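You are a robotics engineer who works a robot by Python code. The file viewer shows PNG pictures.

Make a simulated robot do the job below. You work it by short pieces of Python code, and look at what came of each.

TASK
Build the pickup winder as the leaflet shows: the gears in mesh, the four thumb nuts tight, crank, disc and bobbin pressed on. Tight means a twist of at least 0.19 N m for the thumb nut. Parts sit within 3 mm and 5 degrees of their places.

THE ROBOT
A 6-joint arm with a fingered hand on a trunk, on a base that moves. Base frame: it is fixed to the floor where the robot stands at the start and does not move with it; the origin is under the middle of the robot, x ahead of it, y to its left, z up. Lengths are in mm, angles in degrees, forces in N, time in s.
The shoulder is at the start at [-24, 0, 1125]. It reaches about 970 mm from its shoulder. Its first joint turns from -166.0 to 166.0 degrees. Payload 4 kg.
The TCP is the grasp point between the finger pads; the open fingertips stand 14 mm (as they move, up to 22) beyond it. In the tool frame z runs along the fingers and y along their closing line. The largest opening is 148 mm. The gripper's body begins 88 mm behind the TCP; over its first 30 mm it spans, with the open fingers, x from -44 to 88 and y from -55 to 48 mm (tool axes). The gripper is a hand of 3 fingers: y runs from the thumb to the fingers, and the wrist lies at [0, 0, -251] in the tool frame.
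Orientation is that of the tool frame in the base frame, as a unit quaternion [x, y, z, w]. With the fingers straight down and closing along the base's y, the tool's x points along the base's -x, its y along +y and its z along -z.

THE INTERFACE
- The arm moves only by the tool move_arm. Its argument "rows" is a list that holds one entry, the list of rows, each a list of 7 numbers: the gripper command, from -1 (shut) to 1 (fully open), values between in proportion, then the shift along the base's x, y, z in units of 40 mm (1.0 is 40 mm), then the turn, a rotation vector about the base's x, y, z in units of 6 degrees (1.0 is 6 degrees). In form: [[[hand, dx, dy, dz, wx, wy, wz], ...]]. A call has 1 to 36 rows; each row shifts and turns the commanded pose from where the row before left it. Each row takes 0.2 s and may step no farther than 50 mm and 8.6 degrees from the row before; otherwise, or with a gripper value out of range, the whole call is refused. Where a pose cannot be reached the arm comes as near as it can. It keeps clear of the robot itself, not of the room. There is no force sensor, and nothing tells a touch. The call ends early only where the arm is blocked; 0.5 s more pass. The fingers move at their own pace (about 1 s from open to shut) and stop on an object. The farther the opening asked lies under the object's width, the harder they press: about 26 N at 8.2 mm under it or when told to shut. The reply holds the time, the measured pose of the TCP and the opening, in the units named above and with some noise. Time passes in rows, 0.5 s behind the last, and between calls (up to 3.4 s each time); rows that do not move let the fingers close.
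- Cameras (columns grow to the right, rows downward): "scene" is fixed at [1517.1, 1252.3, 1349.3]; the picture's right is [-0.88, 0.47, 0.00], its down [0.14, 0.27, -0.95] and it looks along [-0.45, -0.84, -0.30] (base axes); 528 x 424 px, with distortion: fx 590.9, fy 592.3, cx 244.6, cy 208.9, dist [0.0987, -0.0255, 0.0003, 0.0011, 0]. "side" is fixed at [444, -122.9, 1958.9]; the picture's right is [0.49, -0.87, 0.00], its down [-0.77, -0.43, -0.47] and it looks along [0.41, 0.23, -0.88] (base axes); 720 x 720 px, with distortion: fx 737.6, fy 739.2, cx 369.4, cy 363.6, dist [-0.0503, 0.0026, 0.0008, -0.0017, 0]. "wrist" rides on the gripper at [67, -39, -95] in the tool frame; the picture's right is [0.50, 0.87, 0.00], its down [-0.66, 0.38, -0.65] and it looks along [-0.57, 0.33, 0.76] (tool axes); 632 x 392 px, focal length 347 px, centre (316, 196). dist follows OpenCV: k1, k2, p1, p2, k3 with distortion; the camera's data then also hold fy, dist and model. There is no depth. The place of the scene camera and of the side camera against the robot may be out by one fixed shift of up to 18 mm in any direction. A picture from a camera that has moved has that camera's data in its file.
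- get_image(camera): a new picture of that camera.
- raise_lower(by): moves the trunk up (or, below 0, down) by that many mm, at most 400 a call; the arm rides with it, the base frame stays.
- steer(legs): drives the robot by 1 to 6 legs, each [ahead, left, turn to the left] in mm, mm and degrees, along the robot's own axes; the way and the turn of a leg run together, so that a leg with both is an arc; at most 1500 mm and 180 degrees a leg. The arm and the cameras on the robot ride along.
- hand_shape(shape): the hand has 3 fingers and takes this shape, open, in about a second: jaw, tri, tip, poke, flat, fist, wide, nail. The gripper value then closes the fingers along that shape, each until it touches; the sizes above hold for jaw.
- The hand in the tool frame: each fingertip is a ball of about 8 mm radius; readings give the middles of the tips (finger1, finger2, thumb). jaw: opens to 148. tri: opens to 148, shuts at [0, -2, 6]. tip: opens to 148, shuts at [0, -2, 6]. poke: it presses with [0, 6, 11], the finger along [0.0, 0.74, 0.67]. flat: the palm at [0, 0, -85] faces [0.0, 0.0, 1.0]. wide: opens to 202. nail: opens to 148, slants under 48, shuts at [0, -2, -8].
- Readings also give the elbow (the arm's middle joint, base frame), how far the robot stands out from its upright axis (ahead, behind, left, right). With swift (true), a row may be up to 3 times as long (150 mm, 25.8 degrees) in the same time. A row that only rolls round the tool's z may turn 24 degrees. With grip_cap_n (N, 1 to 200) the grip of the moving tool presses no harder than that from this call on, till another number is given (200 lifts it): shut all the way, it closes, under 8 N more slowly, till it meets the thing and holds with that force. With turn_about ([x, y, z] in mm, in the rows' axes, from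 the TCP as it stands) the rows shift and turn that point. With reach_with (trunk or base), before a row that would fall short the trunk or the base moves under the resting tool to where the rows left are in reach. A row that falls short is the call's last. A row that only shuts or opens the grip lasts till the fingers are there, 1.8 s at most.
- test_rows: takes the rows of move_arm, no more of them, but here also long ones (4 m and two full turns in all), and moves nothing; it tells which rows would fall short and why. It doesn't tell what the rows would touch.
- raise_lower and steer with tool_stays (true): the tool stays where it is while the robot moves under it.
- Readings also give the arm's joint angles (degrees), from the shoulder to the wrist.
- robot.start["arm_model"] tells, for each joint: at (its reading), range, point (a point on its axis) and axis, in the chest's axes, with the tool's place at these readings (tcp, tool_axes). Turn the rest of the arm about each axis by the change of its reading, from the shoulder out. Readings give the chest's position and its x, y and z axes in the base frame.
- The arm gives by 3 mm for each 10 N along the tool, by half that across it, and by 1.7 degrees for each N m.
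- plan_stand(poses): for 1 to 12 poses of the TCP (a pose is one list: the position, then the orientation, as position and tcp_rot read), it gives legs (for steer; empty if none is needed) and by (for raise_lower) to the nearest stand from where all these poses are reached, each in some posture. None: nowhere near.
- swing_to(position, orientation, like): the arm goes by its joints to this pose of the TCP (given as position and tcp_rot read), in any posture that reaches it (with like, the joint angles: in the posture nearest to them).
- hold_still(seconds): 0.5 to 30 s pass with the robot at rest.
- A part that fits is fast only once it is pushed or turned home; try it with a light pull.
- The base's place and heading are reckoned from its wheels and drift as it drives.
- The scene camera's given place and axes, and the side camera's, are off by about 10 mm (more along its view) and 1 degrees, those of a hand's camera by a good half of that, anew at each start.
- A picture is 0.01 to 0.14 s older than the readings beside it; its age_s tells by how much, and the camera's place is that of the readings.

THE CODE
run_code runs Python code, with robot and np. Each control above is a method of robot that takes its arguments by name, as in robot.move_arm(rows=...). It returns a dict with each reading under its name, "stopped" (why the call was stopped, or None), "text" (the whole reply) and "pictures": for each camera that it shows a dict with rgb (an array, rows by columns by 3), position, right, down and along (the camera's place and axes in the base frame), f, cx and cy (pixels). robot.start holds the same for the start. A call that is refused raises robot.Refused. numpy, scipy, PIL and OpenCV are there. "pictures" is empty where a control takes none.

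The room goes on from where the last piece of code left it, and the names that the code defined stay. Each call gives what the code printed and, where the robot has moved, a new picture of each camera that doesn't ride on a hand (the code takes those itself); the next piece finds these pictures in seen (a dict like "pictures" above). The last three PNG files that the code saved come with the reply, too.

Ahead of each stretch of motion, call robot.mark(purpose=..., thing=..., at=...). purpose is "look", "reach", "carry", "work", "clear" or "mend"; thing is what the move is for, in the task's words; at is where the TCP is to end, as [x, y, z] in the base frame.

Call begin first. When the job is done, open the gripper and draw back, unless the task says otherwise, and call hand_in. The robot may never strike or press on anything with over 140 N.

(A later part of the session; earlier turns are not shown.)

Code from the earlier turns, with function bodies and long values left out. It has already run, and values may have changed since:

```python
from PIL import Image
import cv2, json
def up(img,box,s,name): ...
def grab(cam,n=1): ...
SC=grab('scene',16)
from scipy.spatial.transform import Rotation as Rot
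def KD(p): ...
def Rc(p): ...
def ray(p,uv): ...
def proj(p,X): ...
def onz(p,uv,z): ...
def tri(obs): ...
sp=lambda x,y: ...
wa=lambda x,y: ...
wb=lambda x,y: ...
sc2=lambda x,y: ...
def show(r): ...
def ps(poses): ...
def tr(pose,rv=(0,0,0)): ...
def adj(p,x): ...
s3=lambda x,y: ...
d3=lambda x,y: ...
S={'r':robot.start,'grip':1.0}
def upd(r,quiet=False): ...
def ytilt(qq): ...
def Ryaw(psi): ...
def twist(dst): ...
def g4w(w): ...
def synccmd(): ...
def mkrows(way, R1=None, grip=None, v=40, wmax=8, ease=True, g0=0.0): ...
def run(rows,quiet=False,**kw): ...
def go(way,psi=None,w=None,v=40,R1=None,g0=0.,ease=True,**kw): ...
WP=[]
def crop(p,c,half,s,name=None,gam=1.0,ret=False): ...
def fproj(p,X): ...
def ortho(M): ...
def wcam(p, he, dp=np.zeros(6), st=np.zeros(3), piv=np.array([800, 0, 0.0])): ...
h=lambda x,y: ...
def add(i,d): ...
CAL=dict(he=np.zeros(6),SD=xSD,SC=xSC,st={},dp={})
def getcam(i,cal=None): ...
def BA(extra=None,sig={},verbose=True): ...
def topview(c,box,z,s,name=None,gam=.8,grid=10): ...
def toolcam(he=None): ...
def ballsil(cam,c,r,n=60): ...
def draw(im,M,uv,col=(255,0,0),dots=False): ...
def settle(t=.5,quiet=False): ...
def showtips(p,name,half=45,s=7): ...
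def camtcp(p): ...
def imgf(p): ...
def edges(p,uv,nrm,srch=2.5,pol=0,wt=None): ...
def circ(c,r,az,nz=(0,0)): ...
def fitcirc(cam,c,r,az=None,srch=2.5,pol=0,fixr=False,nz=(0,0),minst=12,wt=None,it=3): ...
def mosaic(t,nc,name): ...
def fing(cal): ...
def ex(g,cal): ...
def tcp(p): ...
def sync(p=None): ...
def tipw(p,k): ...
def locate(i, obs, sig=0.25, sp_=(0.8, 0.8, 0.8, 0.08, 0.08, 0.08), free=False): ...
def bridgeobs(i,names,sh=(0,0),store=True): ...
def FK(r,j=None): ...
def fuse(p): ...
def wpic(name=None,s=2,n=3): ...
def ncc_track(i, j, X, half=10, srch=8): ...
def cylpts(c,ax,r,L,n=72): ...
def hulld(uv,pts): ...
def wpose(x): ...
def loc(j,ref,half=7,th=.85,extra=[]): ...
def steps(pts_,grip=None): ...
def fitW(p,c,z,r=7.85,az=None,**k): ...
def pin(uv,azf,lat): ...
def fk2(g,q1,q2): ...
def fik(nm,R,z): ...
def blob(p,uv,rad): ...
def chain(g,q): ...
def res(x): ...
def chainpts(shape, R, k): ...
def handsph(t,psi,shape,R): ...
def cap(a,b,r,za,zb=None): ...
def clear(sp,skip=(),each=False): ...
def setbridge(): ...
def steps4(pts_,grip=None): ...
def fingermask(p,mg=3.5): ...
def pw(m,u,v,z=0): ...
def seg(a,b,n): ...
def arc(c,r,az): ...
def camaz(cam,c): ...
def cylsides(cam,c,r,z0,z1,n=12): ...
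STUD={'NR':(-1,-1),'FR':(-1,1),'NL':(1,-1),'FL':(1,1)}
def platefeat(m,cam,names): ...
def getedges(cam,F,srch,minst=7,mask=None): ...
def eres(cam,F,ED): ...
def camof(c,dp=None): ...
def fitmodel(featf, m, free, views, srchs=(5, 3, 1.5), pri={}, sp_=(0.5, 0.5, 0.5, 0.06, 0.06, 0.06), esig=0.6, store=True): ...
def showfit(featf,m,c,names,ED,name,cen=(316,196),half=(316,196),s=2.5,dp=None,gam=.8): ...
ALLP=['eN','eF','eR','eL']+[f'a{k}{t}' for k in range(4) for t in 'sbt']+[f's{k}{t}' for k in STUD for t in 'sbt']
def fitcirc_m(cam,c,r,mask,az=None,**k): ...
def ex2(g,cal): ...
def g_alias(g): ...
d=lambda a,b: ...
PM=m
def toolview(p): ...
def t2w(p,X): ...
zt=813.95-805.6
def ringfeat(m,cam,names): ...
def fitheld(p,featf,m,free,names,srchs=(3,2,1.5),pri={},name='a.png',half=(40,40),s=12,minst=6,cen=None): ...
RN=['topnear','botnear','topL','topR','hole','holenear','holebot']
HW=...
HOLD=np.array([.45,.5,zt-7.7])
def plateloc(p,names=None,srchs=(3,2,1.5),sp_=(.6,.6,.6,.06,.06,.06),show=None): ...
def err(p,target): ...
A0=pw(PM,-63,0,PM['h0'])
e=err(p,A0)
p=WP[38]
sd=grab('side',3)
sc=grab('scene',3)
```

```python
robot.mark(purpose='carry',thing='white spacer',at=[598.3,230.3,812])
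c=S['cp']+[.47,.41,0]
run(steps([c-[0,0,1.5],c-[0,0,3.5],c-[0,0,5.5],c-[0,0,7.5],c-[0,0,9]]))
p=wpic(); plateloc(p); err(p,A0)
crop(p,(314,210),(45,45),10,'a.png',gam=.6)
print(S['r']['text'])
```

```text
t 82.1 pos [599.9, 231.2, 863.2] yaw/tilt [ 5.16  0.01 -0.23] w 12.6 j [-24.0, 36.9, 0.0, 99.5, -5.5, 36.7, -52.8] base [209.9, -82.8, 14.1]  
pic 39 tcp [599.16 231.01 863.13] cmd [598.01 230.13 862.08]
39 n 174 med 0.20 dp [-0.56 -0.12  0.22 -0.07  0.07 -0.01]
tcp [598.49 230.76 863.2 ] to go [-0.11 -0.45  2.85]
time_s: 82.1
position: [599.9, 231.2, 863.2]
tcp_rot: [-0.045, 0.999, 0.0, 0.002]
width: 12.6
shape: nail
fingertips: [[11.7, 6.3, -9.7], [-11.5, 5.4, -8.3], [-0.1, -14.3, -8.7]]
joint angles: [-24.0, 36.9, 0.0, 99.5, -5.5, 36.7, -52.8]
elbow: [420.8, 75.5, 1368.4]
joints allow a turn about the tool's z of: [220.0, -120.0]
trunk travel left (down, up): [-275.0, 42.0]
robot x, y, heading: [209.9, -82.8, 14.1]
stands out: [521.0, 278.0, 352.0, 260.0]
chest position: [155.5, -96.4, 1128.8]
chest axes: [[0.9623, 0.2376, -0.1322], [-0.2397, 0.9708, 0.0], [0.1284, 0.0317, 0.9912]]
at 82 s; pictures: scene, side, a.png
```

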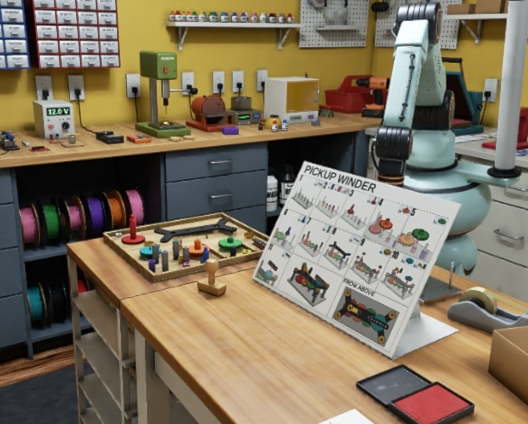

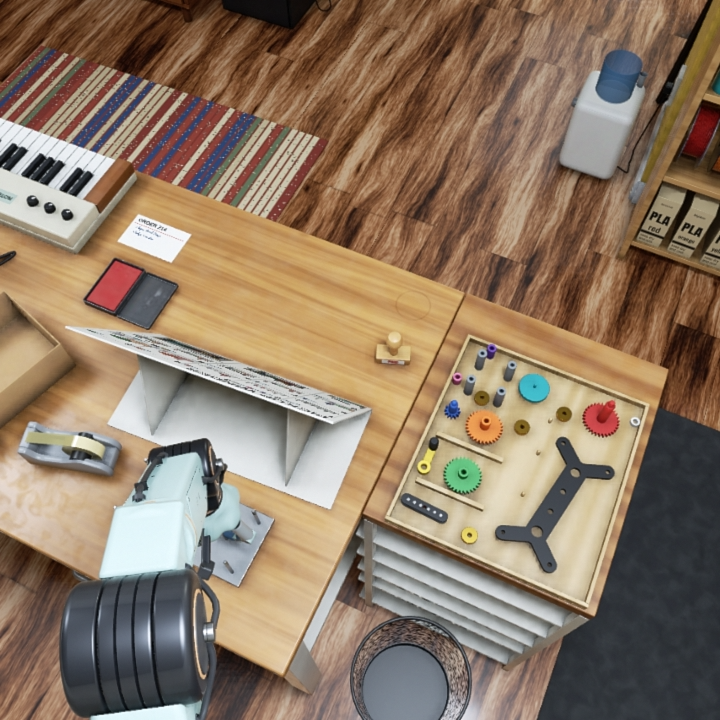

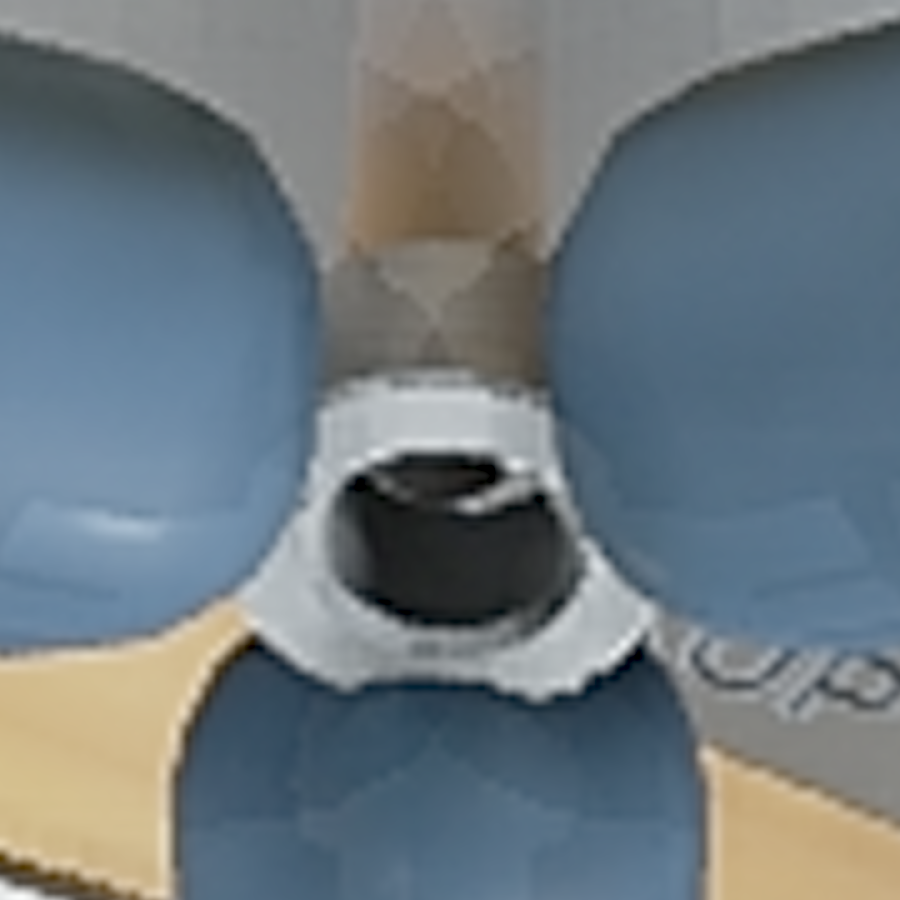

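```python
go([S['cp'][0]+.1,S['cp'][1]-.3,810.6],v=10)
p=wpic('a.png'); plateloc(p); err(p,pw(PM,-63,0,0))
crop(p,(314,200),(70,70),7,'b.png',gam=.6)
```

```text
t 83.9 pos [601.3, 231.7, 812.9] yaw/tilt [ 5.16 -0.1  -0.23] w 12.6 j [-23.6, 43.1, 0.0, 98.4, -6.1, 31.6, -52.4] base [209.9, -82.7, 14.1]  
pic 40 tcp [600.22 231.17 810.91] cmd [598.11 229.83 810.6 ]
40 n 123 med 0.21 dp [-0.63 -0.61  0.07 -0.04  0.05  0.  ]
tcp [599.52 230.49 810.88] to go [-1.14 -0.18 -0.54]
at 84 s; pictures: scene, side, a.png, b.png
```

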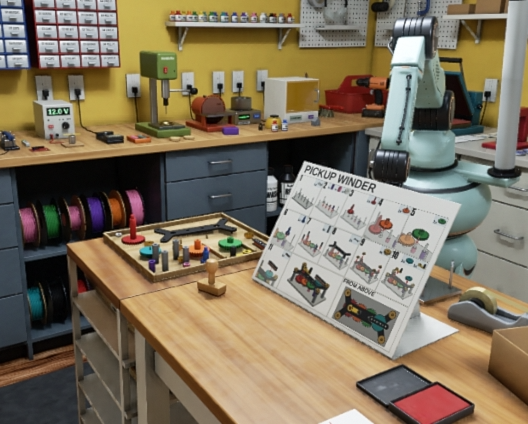

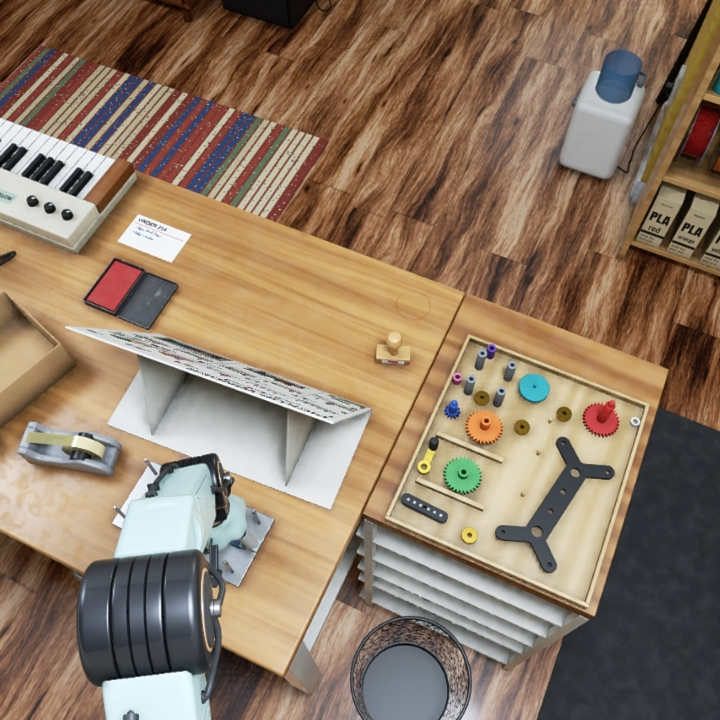

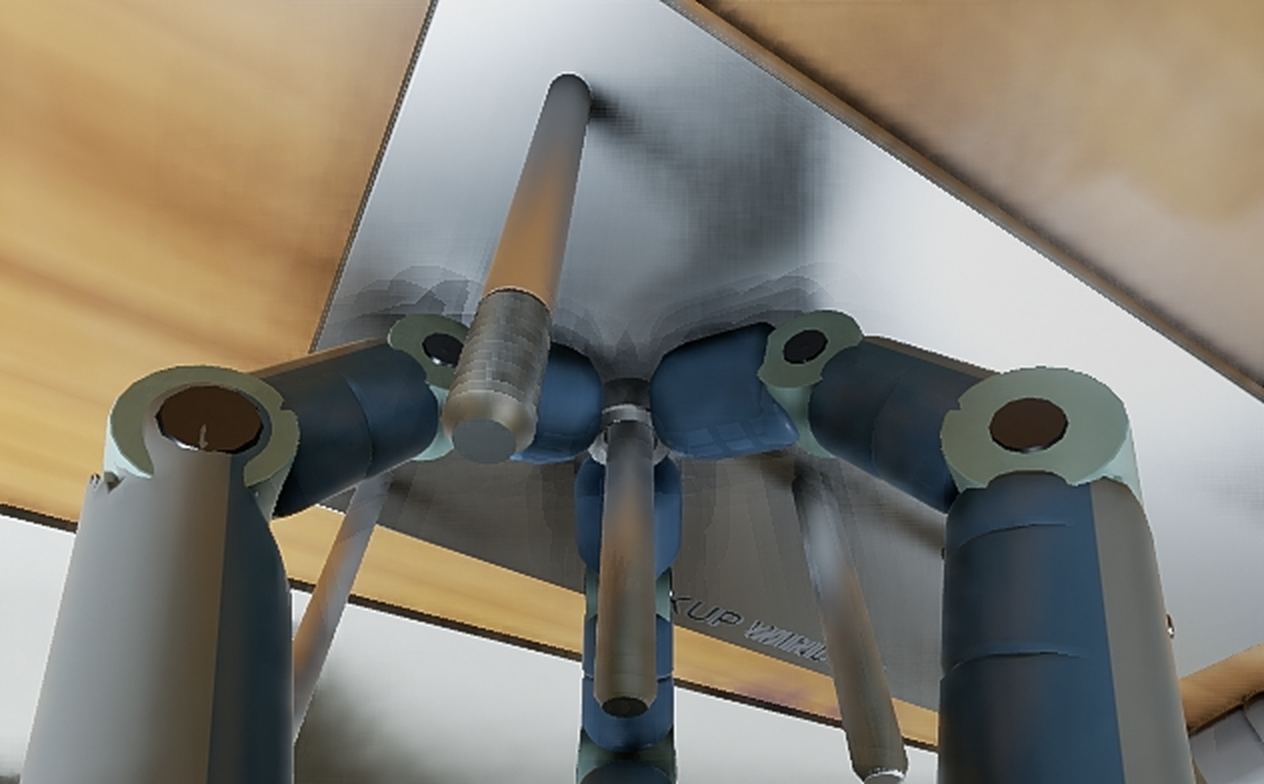

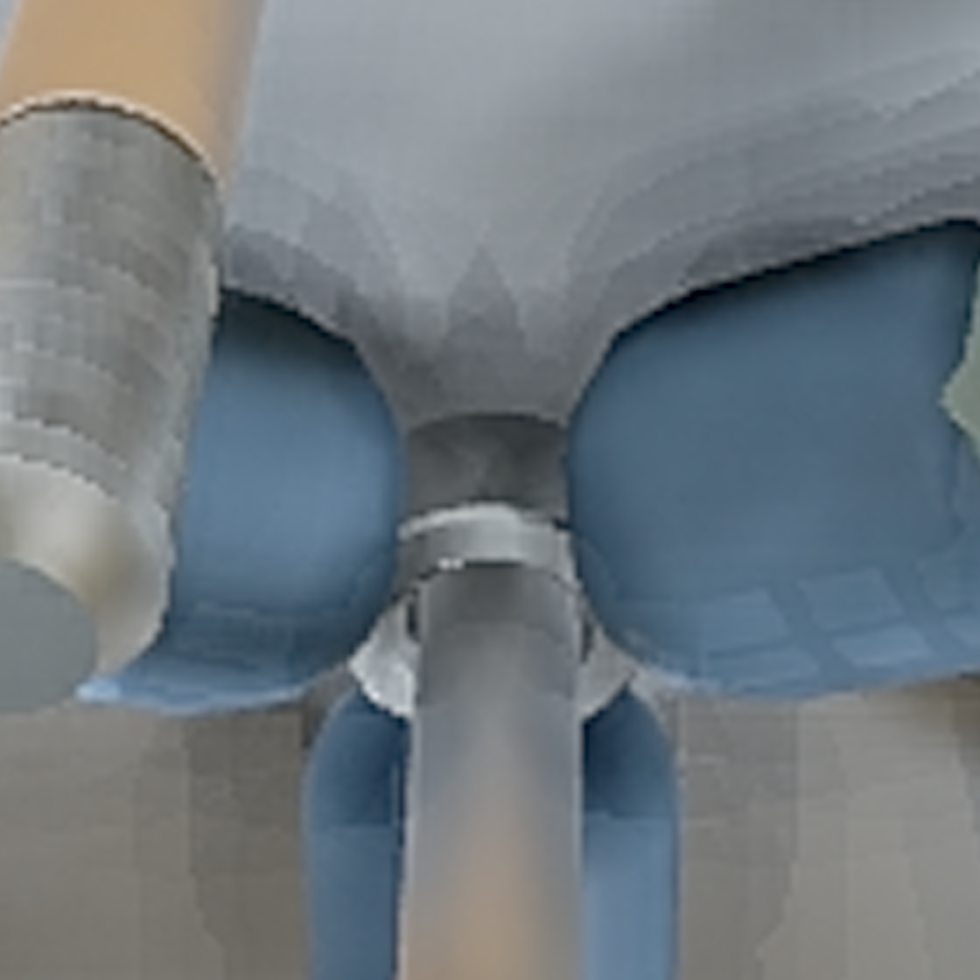

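```python
def pz(x,y,z,psi): return [float(x),float(y),float(z),*Ryaw(psi).as_quat().tolist()]
for nm,P_ in dict(wash1=(1108,-268),wash1b=(1050,-248),purple=(1105,6),pink=(1030,36),orange=(969,-45),blue=(971,15),green=(874,-52),red=(1083,-214)).items():
    for both in (0,1):
        try:
            r=robot.plan_stand(poses=[pz(*P_,830,0)]+([pz(595,273,870,5)] if both else []))
            print(nm,both,r['text'] if isinstance(r,dict) else r)
        except Exception as e: print(nm,both,'ERR',e)
print(robot.start['arm_model'])
print(robot.start['text'])
```

```text
wash1 0 legs: None
by: None
wash1 1 legs: None
by: None
wash1b 0 legs: None
by: None
wash1b 1 legs: None
by: None
purple 0 legs: None
by: None
purple 1 legs: None
by: None
pink 0 legs: None
by: None
pink 1 legs: None
by: None
orange 0 legs: None
by: None
orange 1 legs: None
by: None
blue 0 legs: None
by: None
blue 1 legs: None
by: None
green 0 legs: [[0.0, 0.0, 30.0]]
by: 0.0
green 1 legs: [[0.0, 0.0, 30.0]]
by: 0.0
red 0 legs: None
by: None
red 1 legs: None
by: None
{'at': [43.91, 8.4, 0.0, 111.13, 6.43, 55.13, -137.36], 'range': [[-164.0, 164.0], [-84.0, 118.0], [0.0, 0.0], [2.0, 147.0], [-164.0, 164.0], [-115.0, 115.0], [-172.0, 172.0]], 'point': [[30.0, 0.0, -167.5], [30.0, 0.0, 0.0], [41.8, -11.4, 111.1], [96.5, -64.0, 364.8], [179.3, -143.8, 343.4], [326.6, -285.6, 227.5], [335.9, -285.6, 158.2]], 'axis': [[0.0, 0.0, -1.0], [0.6936, 0.7204, 0.0], [0.0, 0.0, 0.0], [0.6936, 0.7204, 0.0], [0.6268, -0.6034, -0.493], [0.729, 0.6775, 0.0975], [0.1325, 0.0001, -0.9912]], 'slides': [False, False, False, False, False, False, False], 'tcp': [359.8, -285.6, -20.9], 'tool_axes': [[-0.9912, -0.0001, -0.1325], [-0.0001, 1.0, 0.0], [0.1325, 0.0001, -0.9912]]}
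time_s: 0.0
position: [300.6, -286.1, 1060.3]
tcp_rot: [0.0, 1.0, 0.0, 0.0]
width: 147.9
shape: jaw
fingertips: [[70.8, 41.1, 5.9], [-70.0, 41.7, 5.8], [0.2, -82.7, 6.2]]
joint angles: [43.9, 8.4, 0.0, 111.1, 6.4, 55.1, -137.4]
elbow: [89.0, -64.7, 1477.4]
trunk travel left (down, up): [-275.0, 42.0]
robot x, y, heading: [-1.9, 1.1, -0.1]
stands out: [382.0, 278.0, 352.0, 376.0]
chest position: [-53.8, 0.6, 1129.5]
chest axes: [[0.9912, 0.0, -0.1322], [0.0, 1.0, 0.0], [0.1322, 0.0, 0.9912]]
at 84 s; pictures: scene, side
```

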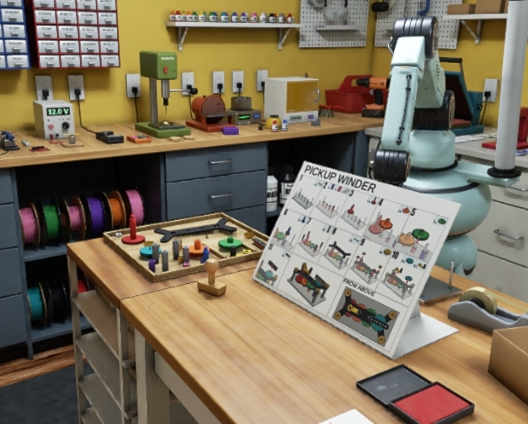

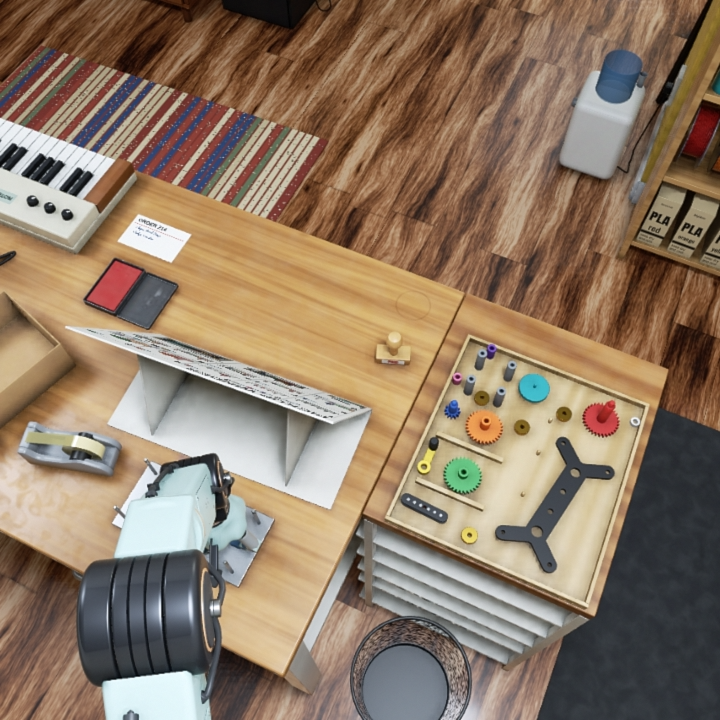

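```python
def leg2pose(st,leg):
    x0,y0,h0=st; th=np.radians(leg[2]); a=np.array(leg[:2],float)
    d=a if abs(th)<1e-6 else np.array([[np.sin(th),-(1-np.cos(th))],[1-np.cos(th),np.sin(th)]])/th@a
    c,s_=np.cos(np.radians(h0)),np.sin(np.radians(h0)); d=np.array([[c,-s_],[s_,c]])@d
    return np.array([x0+d[0],y0+d[1],h0+leg[2]])
st0=S['r']['robot x, y, heading']; seenst=set()
for P_ in [(890,-60),(910,-60),(930,-80),(950,-100),(950,-200),(980,-200),(1000,-250),(1020,-300),(1040,-350),(900,50),(920,0),(940,-20),(960,-40),(1000,-150),(1030,-220),(1060,-280),(1080,-400)]:
    r=robot.plan_stand(poses=[pz(*P_,900,0)])
    if r['legs'] is None: print(P_,None); continue
    s_=np.array(st0)
    for l in r['legs']: s_=leg2pose(s_,l)
    def rel(q): 
        d=np.array(q)-s_[:2]; return round(np.linalg.norm(d)),round((np.degrees(np.arctan2(d[1],d[0]))-s_[2]+180)%360-180)
    print(P_,r['legs'],r['by'],s_,'bin',rel((617,-125)),'cart',rel((778,-325)),'tbl',rel((476,47)))
```

```text
(890, -60) [[0.0, 0.0, 90.0]] 0.0 [209.9 -82.7 104.1] bin (409, -110) cart (618, -127) tbl (296, -78)
(910, -60) None
(930, -80) None
(950, -100) None
(950, -200) None
(980, -200) None
(1000, -250) None
(1020, -300) None
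(1040, -350) None
(900, 50) [[150.0, 375.0, 0.0], [0.0, 0.0, 60.0]] 0.0 [264.03 317.54  74.1 ] bin (566, -126) cart (823, -125) tbl (344, -126)
(920, 0) None
(940, -20) None
(960, -40) None
(1000, -150) None
(1030, -220) None
(1060, -280) None
(1080, -400) None
at 84 s; pictures: scene, side
```

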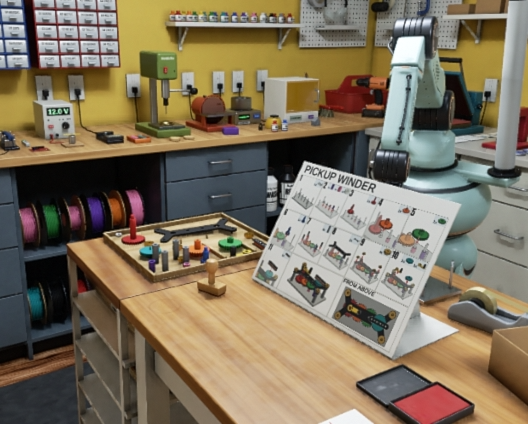

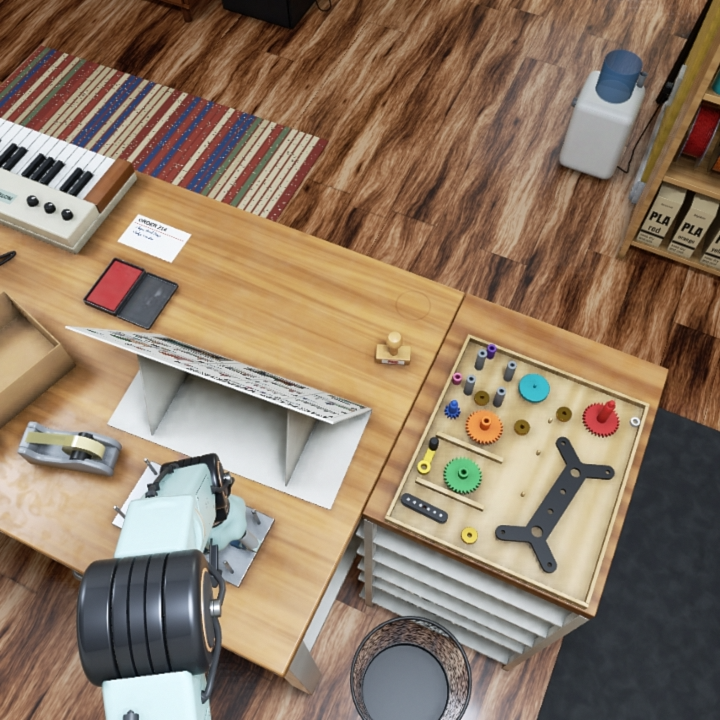

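```python
print([(i,np.round(tcp(WP[i])[0]).tolist(),round(ytilt(WP[i]['r']['tcp_rot'])[0])) for i in range(len(WP))])
mosaic([cv2.resize(WP[i]['rgb'],(632,392)) for i in (0,1,2,3,4,5)],2,'a.png')
im=cv2.resize(SC['rgb'],None,fx=3,fy=3,interpolation=cv2.INTER_CUBIC); cam=getcam('SC')
for q in [(210,-83),(300,-400),(450,-560),(650,-650),(880,-650),(1100,-650)]:
    for z,col in((0,(255,0,0)),(400,(255,255,0))):
        u=fproj(cam,circ((*q,z),280,np.arange(0,361,10.)))*3+1; cv2.polylines(im,[u.astype(np.int32)],False,col,1)
Image.fromarray(im).save('b.png')
for P_ in [(1080,-500),(1000,-600),(900,-700),(1100,-700),(1200,-700),(800,-900),(1000,-450),(950,-450),(900,-400),(930,-350),(960,-350),(900,-300),(900,-250)]:
    r=robot.plan_stand(poses=[pz(*P_,900,0)])
    if r['legs'] is None: print(P_,None); continue
    s_=np.array(st0)
    for l in r['legs']: s_=leg2pose(s_,l)
    print(P_,r['legs'],r['by'],s_,'bin',rel((617,-125)),'cart',rel((778,-325)),'tbl',rel((476,47)))
```

```text
[(0, [300.0, -283.0, 1060.0], 0), (1, [569.0, -289.0, 1060.0], 14), (2, [766.0, -256.0, 930.0], 0), (3, [757.0, -266.0, 868.0], -20), (4, [757.0, -266.0, 868.0], -20), (5, [755.0, -269.0, 832.0], -20), (6, [752.0, -258.0, 829.0], -20), (7, [771.0, -283.0, 826.0], -20), (8, [756.0, -258.0, 827.0], -20), (9, [763.0, -270.0, 827.0], -20), (10, [807.0, -273.0, 847.0], -20), (11, [807.0, -273.0, 847.0], -20), (12, [752.0, -295.0, 834.0], -20), (13, [804.0, -275.0, 845.0], -20), (14, [805.0, -277.0, 846.0], -20), (15, [804.0, -275.0, 837.0], -30), (16, [803.0, -277.0, 821.0], -30), (17, [803.0, -278.0, 822.0], -30), (18, [803.0, -277.0, 844.0], -30), (19, [804.0, -276.0, 837.0], -30), (20, [803.0, -278.0, 823.0], -30), (21, [806.0, -277.0, 821.0], -30), (22, [805.0, -279.0, 820.0], -30), (23, [803.0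, -278.0, 820.0], -30), (24, [804.0, -278.0, 827.0], -30), (25, [804.0, -278.0, 828.0], -30), (26, [827.0, -267.0, 822.0], 5), (27, [827.0, -268.0, 844.0], 5), (28, [803.0, -275.0, 836.0], -27), (29, [814.0, -267.0, 821.0], -5), (30, [856.0, -269.0, 821.0], 26), (31, [855.0, -269.0, 827.0], -55), (32, [855.0, -267.0, 807.0], -55), (33, [856.0, -268.0, 805.0], -55), (34, [856.0, -268.0, 806.0], -55), (35, [854.0, -268.0, 833.0], -55), (36, [580.0, 170.0, 933.0], 10), (37, [601.0, 229.0, 904.0], 5), (38, [598.0, 230.0, 871.0], 5), (39, [598.0, 231.0, 863.0], 5), (40, [600.0, 230.0, 811.0], 5)]
(1080, -500) None
(1000, -600) None
(900, -700) [[0.0, -375.0, 0.0], [0.0, 0.0, -90.0]] 0.0 [ 301.26 -446.4   -75.9 ] bin (451, 121) cart (492, 90) tbl (523, 146)
(1100, -700) None
(1200, -700) None
(800, -900) None
(1000, -450) None
(950, -450) [[0.0, -300.0, 0.0], [0.0, 0.0, 60.0]] 0.0 [ 282.98 -373.66   74.1 ] bin (416, -37) cart (497, -68) tbl (463, -9)
(900, -400) [[0.0, -300.0, 0.0], [0.0, 0.0, -15.0]] 0.0 [ 282.98 -373.66   -0.9 ] bin (416, 38) cart (497, 7) tbl (463, 66)
(930, -350) [[0.0, -300.0, 0.0], [0.0, 0.0, -15.0]] 0.0 [ 282.98 -373.66   -0.9 ] bin (416, 38) cart (497, 7) tbl (463, 66)
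(960, -350) [[0.0, -300.0, 0.0], [0.0, 0.0, 90.0]] 0.0 [ 282.98 -373.66  104.1 ] bin (416, -67) cart (497, -98) tbl (463, -39)
(900, -300) [[0.0, -225.0, 0.0]] 0.0 [ 264.71 -300.92   14.1 ] bin (394, 12) cart (514, -17) tbl (407, 45)
(900, -250) [[0.0, -225.0, 0.0]] 0.0 [ 264.71 -300.92   14.1 ] bin (394, 12) cart (514, -17) tbl (407, 45)
at 84 s; pictures: scene, side, a.png, b.png
```

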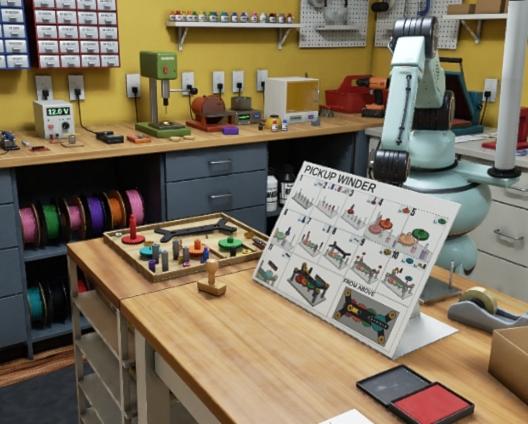

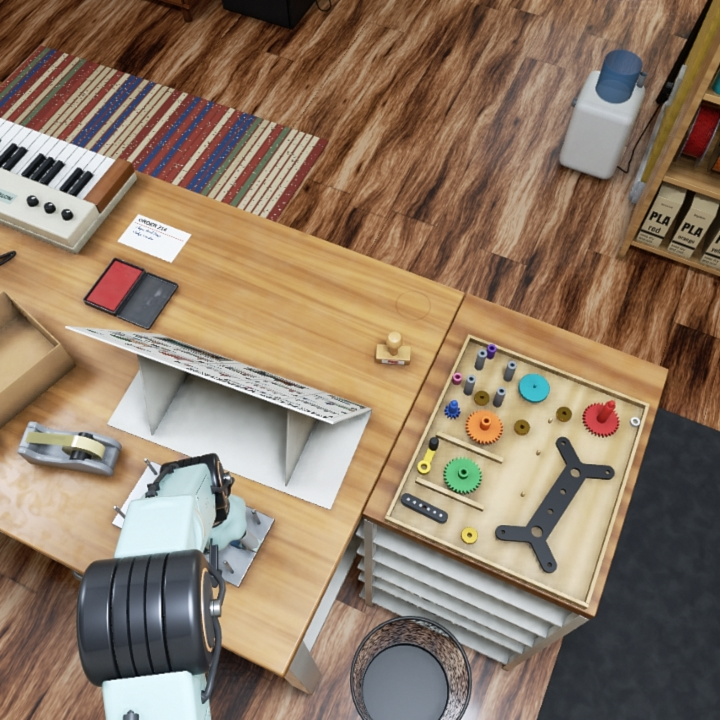

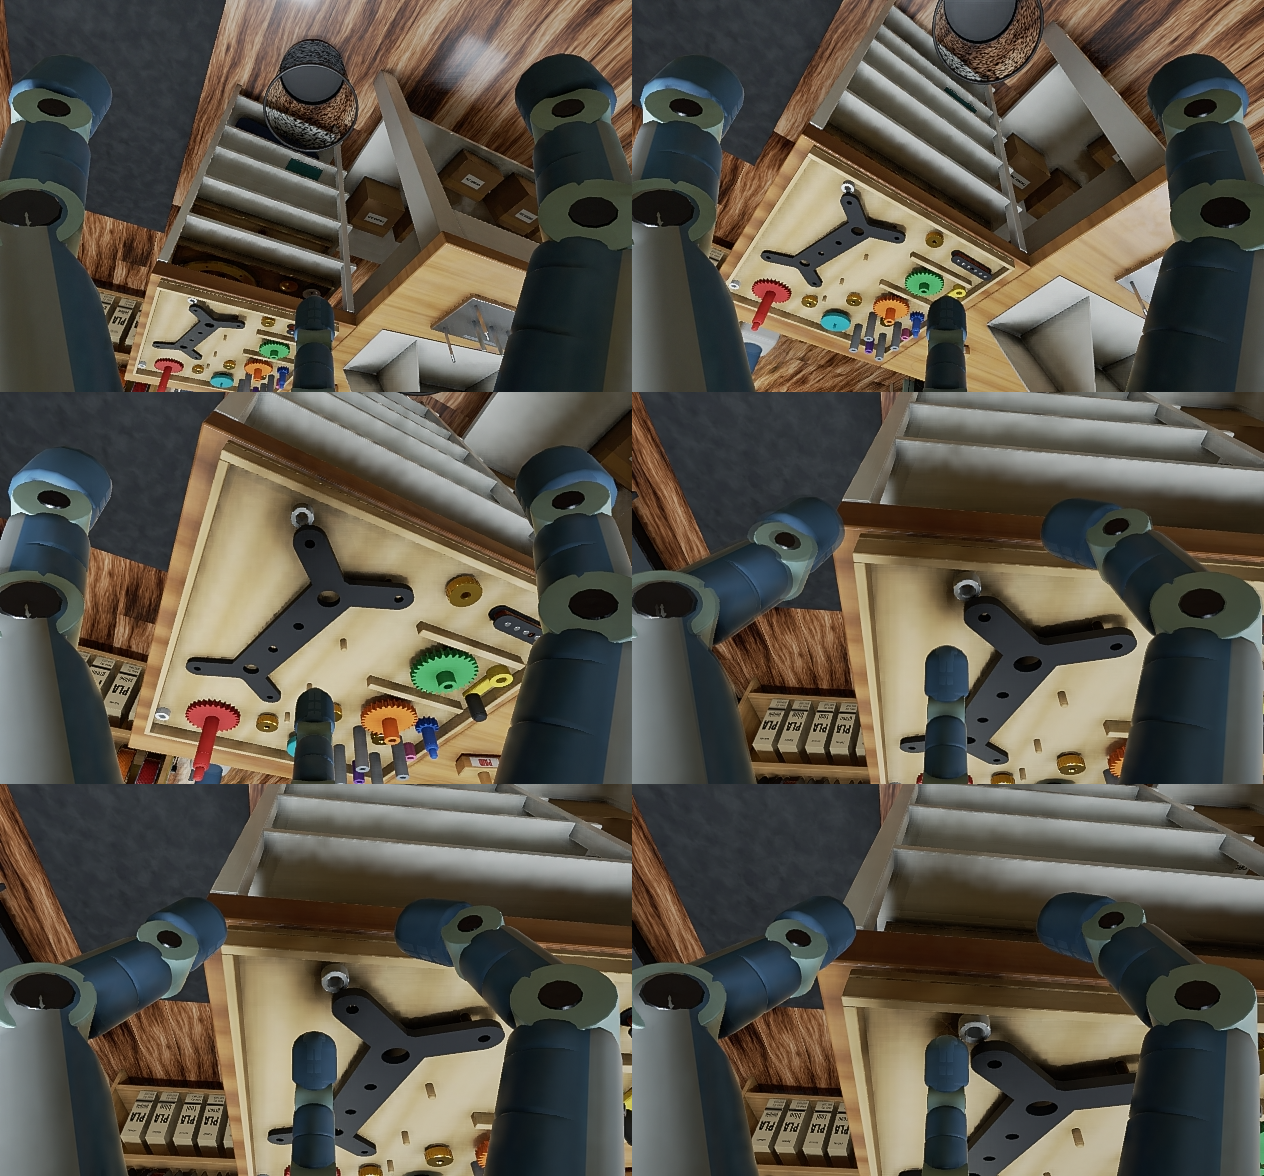

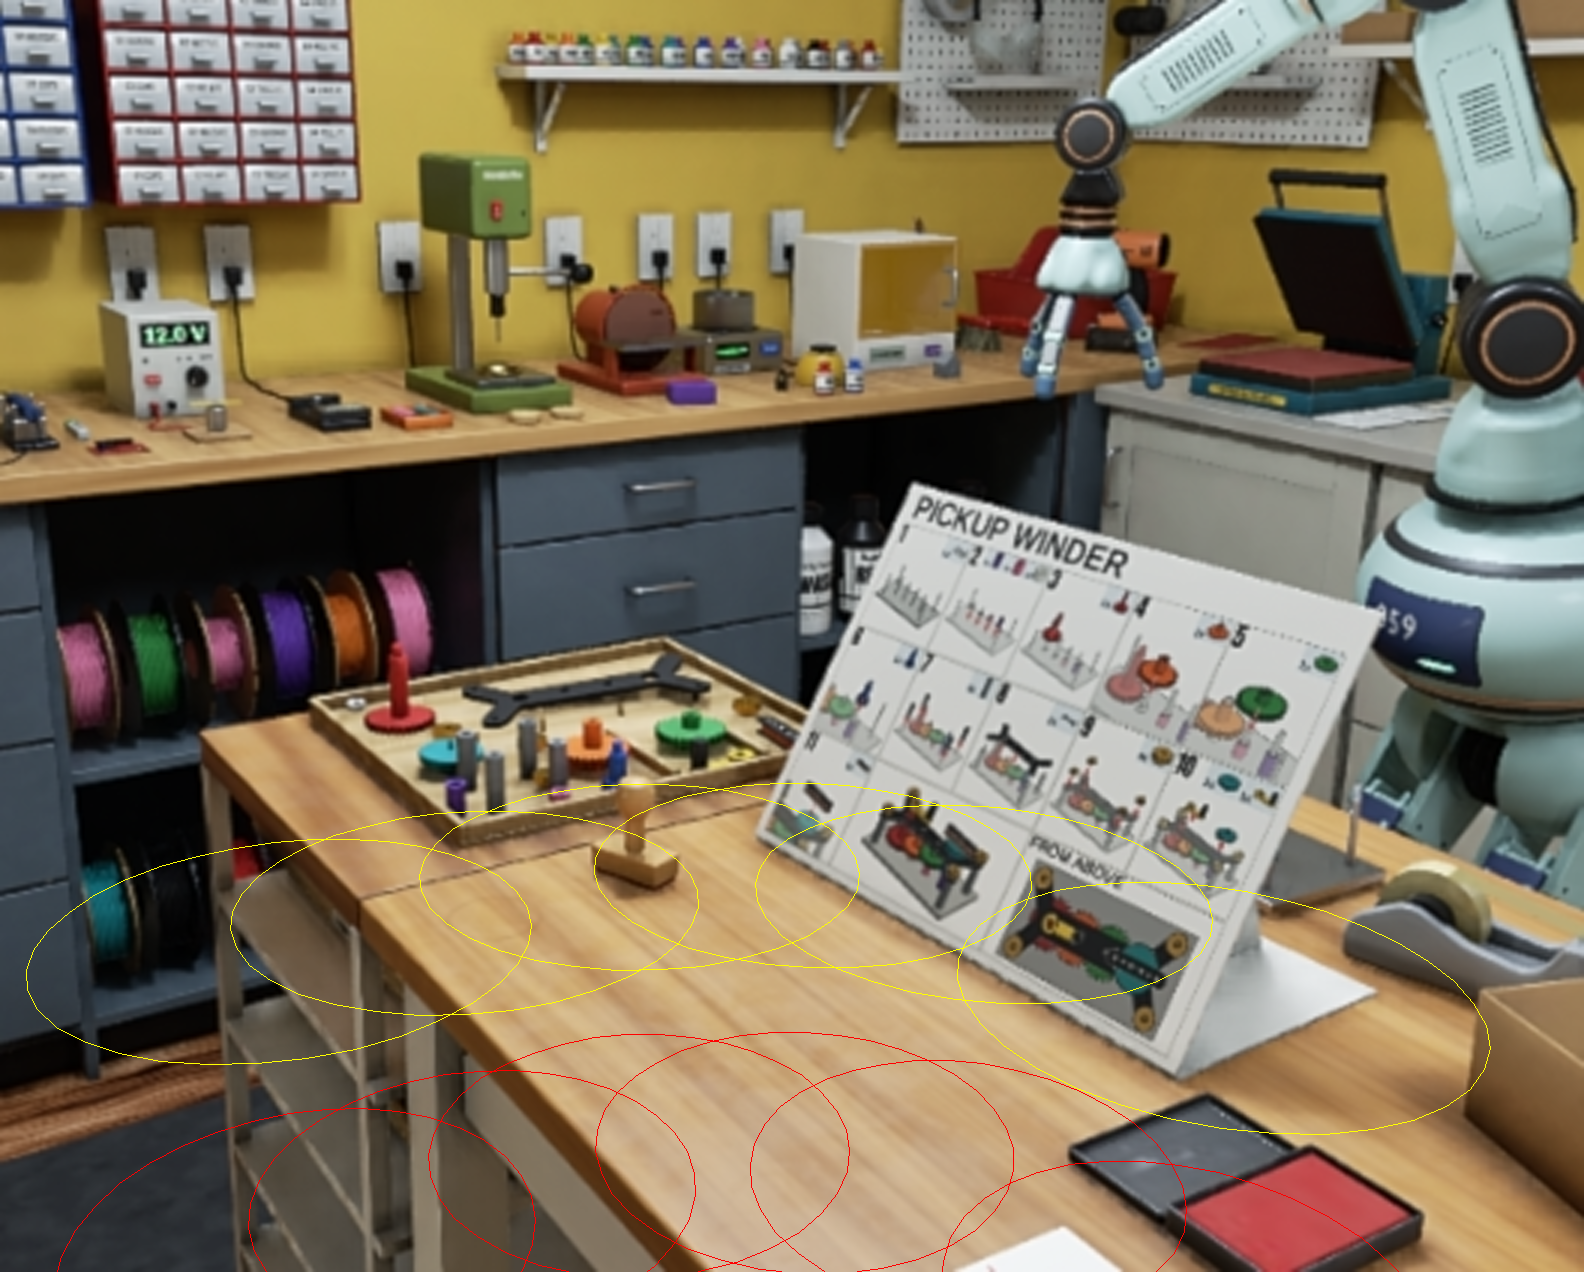

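```python
PIV=np.array([800,0,0.])
def stv(k=None): return CAL['st'].get(S['stand'] if k is None else k,np.zeros(3))
def o2m(X,st=None):
    st=stv() if st is None else st; return Rot.from_euler('z',st[2],degrees=True).apply(np.array(X,float)-PIV)+PIV+np.r_[st[:2],0]
def m2o(X,st=None):
    st=stv() if st is None else st; return Rot.from_euler('z',-st[2],degrees=True).apply(np.array(X,float)-PIV-np.r_[st[:2],0])+PIV
def setst(st):
    old=stv().copy(); st=np.array(st,float); S['cp']=o2m(m2o(S['cp'],old),st); S['cR']=Rot.from_euler('z',st[2]-old[2],degrees=True)*S['cR']; CAL['st'][S['stand']]=st
def basepose():
    b=S['r']['robot x, y, heading']; return np.r_[o2m([b[0],b[1],0])[:2],b[2]+stv()[2]]
def synccmd():
    S['cp']=o2m(S['r']['position']); S['cR']=Rot.from_euler('z',stv()[2],degrees=True)*Rot.from_quat(S['r']['tcp_rot'])
def rows2o(rows):
    Z=Rot.from_euler('z',-stv()[2],degrees=True); return [[float(w[0]),*Z.apply(w[1:4]).tolist(),*Z.apply(w[4:7]).tolist()] for w in rows]
def run(rows,quiet=False,**kw):
    r=None
    for i in range(0,len(rows),36):
        ch=rows[i:i+36]; r=robot.move_arm(rows=[rows2o(ch)],**kw)
        for w in ch:
            S['cp']=S['cp']+np.array(w[1:4])*40; S['cR']=Rot.from_rotvec(np.array(w[4:7])*6,degrees=True)*S['cR']
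        S['grip']=ch[-1][0]; upd(r,quiet)
        if r['stopped']: print(r['text']); synccmd(); break
    return r
def mark(purpose,thing,at): robot.mark(purpose=purpose,thing=thing,at=[round(float(v),1) for v in m2o(at)])
def legto(a,b):
    th=np.radians(b[2]-a[2]); c,s_=np.cos(np.radians(a[2])),np.sin(np.radians(a[2])); d=np.array([[c,s_],[-s_,c]])@(np.array(b[:2],float)-a[:2])
    if abs(th)>1e-4: d=np.linalg.solve(np.array([[np.sin(th),-(1-np.cos(th))],[1-np.cos(th),np.sin(th)]])/th,d)
    return [float(d[0]),float(d[1]),float(np.degrees(th))]
def segd(P,a,b):
    a=np.array(a,float); ab=np.array(b,float)-a; t=np.clip((P-a)@ab/(ab@ab),0,1); return np.linalg.norm(P-a-t[...,None]*ab,axis=-1)
def carryp(X,a,b):
    return Rot.from_euler('z',b[2]-a[2],degrees=True).apply(np.array(X,float)-[a[0],a[1],0])+[b[0],b[1],0]
def drivecheck(way,hand=None,a=None):
    a=basepose() if a is None else np.array(a,float); a0_=a.copy(); hand=S['cp'] if hand is None else hand; legs=[]; B=[]
    for b in way:
        l=legto(a,b); legs.append(l); B+=[leg2pose(a,np.array(l)*t) for t in np.linspace(0,1,25)]; a=np.array(b,float)
    B=np.array(B); Hn=np.array([carryp(hand,a0_,b) for b in B])
    print('legs',np.round(legs,0).tolist(),'bin %.0f cart %.0f table %.0f | hand-leaflet %.0f'%((np.linalg.norm(B[:,:2]-[617,-125],axis=1)-130).min(),segd(B[:,:2],(778,-325),(1235,-290)).min(),segd(B[:,:2],(476,47),(440,500)).min(),segd(Hn[:,:2],(764,118),(705,528)).min()),'hand ends',Hn[-1].round())
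    return legs
def drive(way):
    legs=drivecheck(way); a=basepose(); st=stv().copy(); r=robot.steer(legs=legs); upd(r); S['stand']=max(list(CAL['st'])+[S['stand']])+1; CAL['st'][S['stand']]=st; b=basepose()
    S['cp']=carryp(S['cp'],a,b); S['cR']=Rot.from_euler('z',b[2]-a[2],degrees=True)*S['cR']
    print('base',b,'cp',S['cp'],'read',o2m(r['position']),'psi cmd',ytilt(S['cR'].as_quat()))
    if r['stopped']: print(r['text'])
    return r
def chain_rows(*parts):
    # parts: functions giving rows from the commanded pose as it will be by then
    sv=(S['cp'].copy(),S['cR'],S['grip']); rows=[]
    for f in parts:
        ch=f(); rows+=ch
        for w in ch:
            S['cp']=S['cp']+np.array(w[1:4])*40; S['cR']=Rot.from_rotvec(np.array(w[4:7])*6,degrees=True)*S['cR']; S['grip']=w[0]
    S['cp'],S['cR'],S['grip']=sv; return rows
def griprow(w): return [[g4w(w) if w is not None else -1.,0,0,0,0,0,0]]
def path(way,psi=None,R1=None,grips=(),v=40,r0=0.,r1=1.,wmax=8,ease=True,smooth=3,vz=None):
    # smooth path; the turn runs between the shares r0..r1 of the way; grips: (share, width) changes
    if np.ndim(way)==1: way=[way]
    Pw=np.array([S['cp']]+[np.array(w,float) for w in way])
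    if len(Pw)>2:
        for it in range(smooth):
            Q=[Pw[0]]
            for i in range(len(Pw)-1):
                a,b=Pw[i],Pw[i+1]
                if i>0: Q.append(.75*a+.25*b)
                if i<len(Pw)-2: Q.append(.25*a+.75*b)
            Pw=np.array(Q+[Pw[-1]])
    L=np.r_[0,np.cumsum(np.linalg.norm(np.diff(Pw,axis=0),axis=1))]+np.arange(len(Pw))*1e-9
    if psi is not None: R1=Ryaw(psi)
    rv=np.zeros(3) if R1 is None else (R1*S['cR'].inv()).as_rotvec(degrees=True)
    s=np.linspace(0,1,401); ur=np.clip((s-r0)/max(r1-r0,1e-6),0,1)
    vv=np.full(401,float(v)) if vz is None else np.array([vz(np.array([np.interp(a*L[-1],L,Pw[:,i]) for i in range(3)])) for a in s])
    cost=np.maximum(L[-1]/400/vv[1:],np.linalg.norm(rv)*np.diff(ur)/wmax)+1e-9; Tc=np.r_[0,np.cumsum(cost)]
    n=max(1,int(np.ceil((1.35 if ease else 1.)*Tc[-1]))); t=np.linspace(0,1,n+1); u=(0.7*(3*t*t-2*t**3)+.3*t) if ease else t
    ss=np.interp(u*Tc[-1],Tc,s); pp=np.array([np.interp(ss*L[-1],L,Pw[:,i]) for i in range(3)]).T; uu=np.interp(ss,s,ur); rows=[]
    for i in range(n):
        g=S['grip']
        for sh,w in grips:
            if ss[i]>=sh-1e-9: g=g4w(w)
        rows.append([float(g),*((pp[i+1]-pp[i])/40).tolist(),*(rv*(uu[i+1]-uu[i])/6).tolist()])
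    return rows
CAL['st'][1]=np.zeros(3)
WAY1=[(262,-470,24),(640,-635,44)]
drivecheck(WAY1,hand=(625,95,935))
c=S['cp'].copy()
mark('clear','white spacer',(625,95,935))
rows=chain_rows(lambda:griprow(24),lambda:path([[c[0],c[1],880],[c[0],c[1],915],[625,95,935]],psi=35,grips=[(.42,75)],r0=.38,v=35))
print(len(rows))
run(rows)
p=wpic('a.png')
```

```text
legs [[-77.0, -384.0, 10.0], [222.0, -350.0, 20.0]] bin 274 cart 339 table 296 | hand-leaflet 141 hand ends [ 911. -274.  935.]
11
t 87.1 pos [626.7, 94.1, 935.7] yaw/tilt [35.17  0.07  0.14] w 74.2 j [-8.9, 23.7, 0.0, 108.7, -1.5, 40.2, -101.2] base [209.9, -82.7, 14.1]  
pic 41 tcp [625.67  94.39 935.03] cmd [625.  95. 935.]
at 87 s; pictures: scene, side, a.png
```

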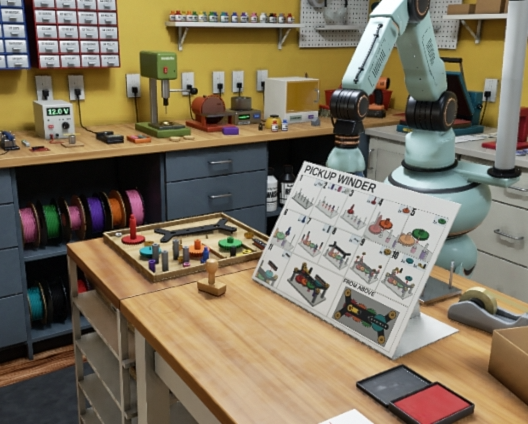

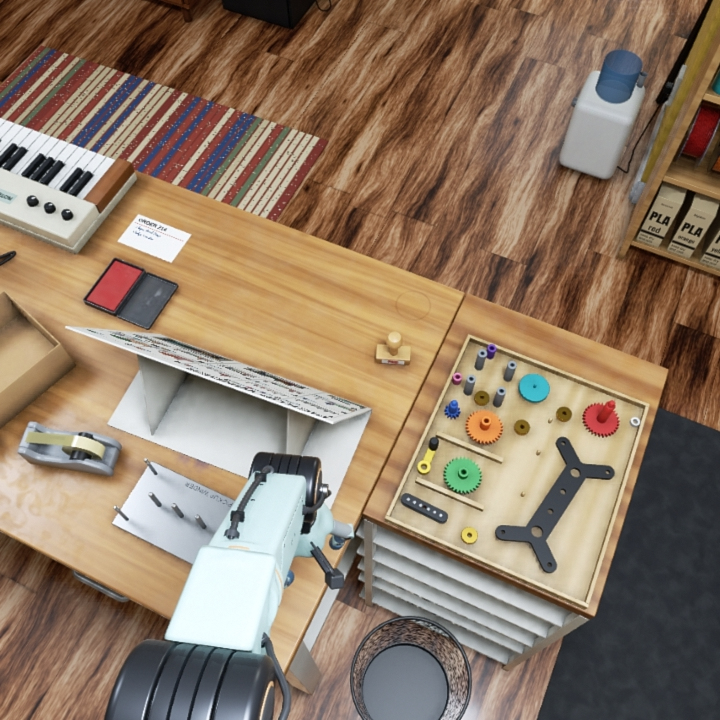

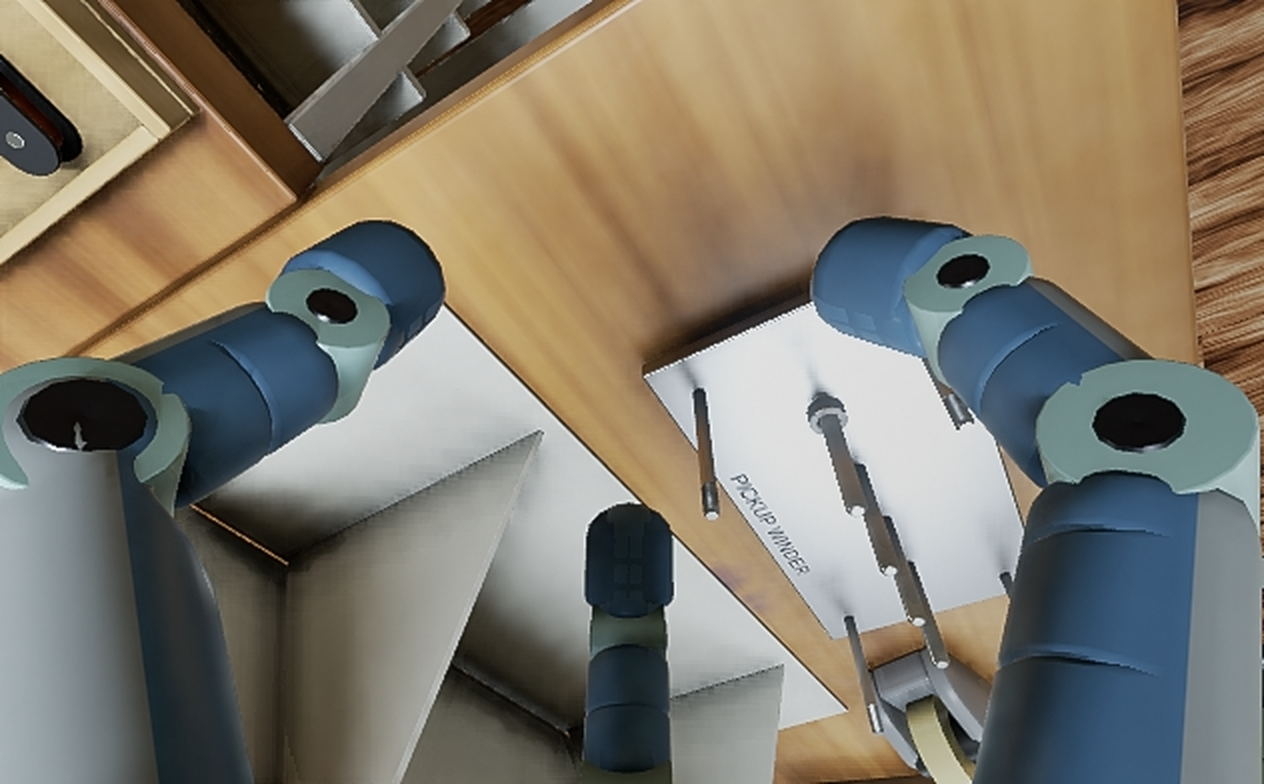

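```python
plateloc(p)
mark('reach','white spacer',(989,-326,935))
drive([(262,-470,20),(660,-635,34)])
p=wpic('a.png'); print(S['r']['text'])
```

```text
41 n 344 med 0.26 dp [ 0.19  0.84  0.24 -0.04 -0.    0.04]
legs [[-64.0, -386.0, 6.0], [280.0, -329.0, 14.0]] bin 271 cart 332 table 296 | hand-leaflet 141 hand ends [ 990. -327.  935.]
t 94.3 pos [994.4, -334.4, 935.5] yaw/tilt [55.03 -0.    0.  ] w 74.2 j [-9.0, 23.7, 0.0, 108.6, -1.7, 40.2, -100.9] base [665.7, -646.8, 34.3]  
base [ 665.7 -646.8   34.3] cp [ 993.91 -336.7   935.  ] read [ 994.4 -334.4  935.5] psi cmd [55.2 -0.   0. ]
pic 42 tcp [ 993.93 -335.02  935.14] cmd [ 993.91 -336.7   935.  ]
time_s: 94.3
position: [994.4, -334.4, 935.5]
tcp_rot: [-0.462, 0.887, 0.0, 0.0]
width: 74.2
shape: nail
fingertips: [[38.8, 23.7, 6.6], [-38.6, 22.9, 5.6], [-0.6, -45.2, 6.1]]
joint angles: [-9.0, 23.7, 0.0, 108.6, -1.7, 40.2, -100.9]
elbow: [813.9, -509.1, 1423.9]
trunk travel left (down, up): [-275.0, 42.0]
robot x, y, heading: [665.7, -646.8, 34.3]
stands out: [504.0, 278.0, 352.0, 260.0]
chest position: [618.5, -677.3, 1128.4]
chest axes: [[0.8218, 0.5542, -0.1321], [-0.5592, 0.8291, -0.0003], [0.1094, 0.0741, 0.9912]]
at 94 s; pictures: scene, side, a.png
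```

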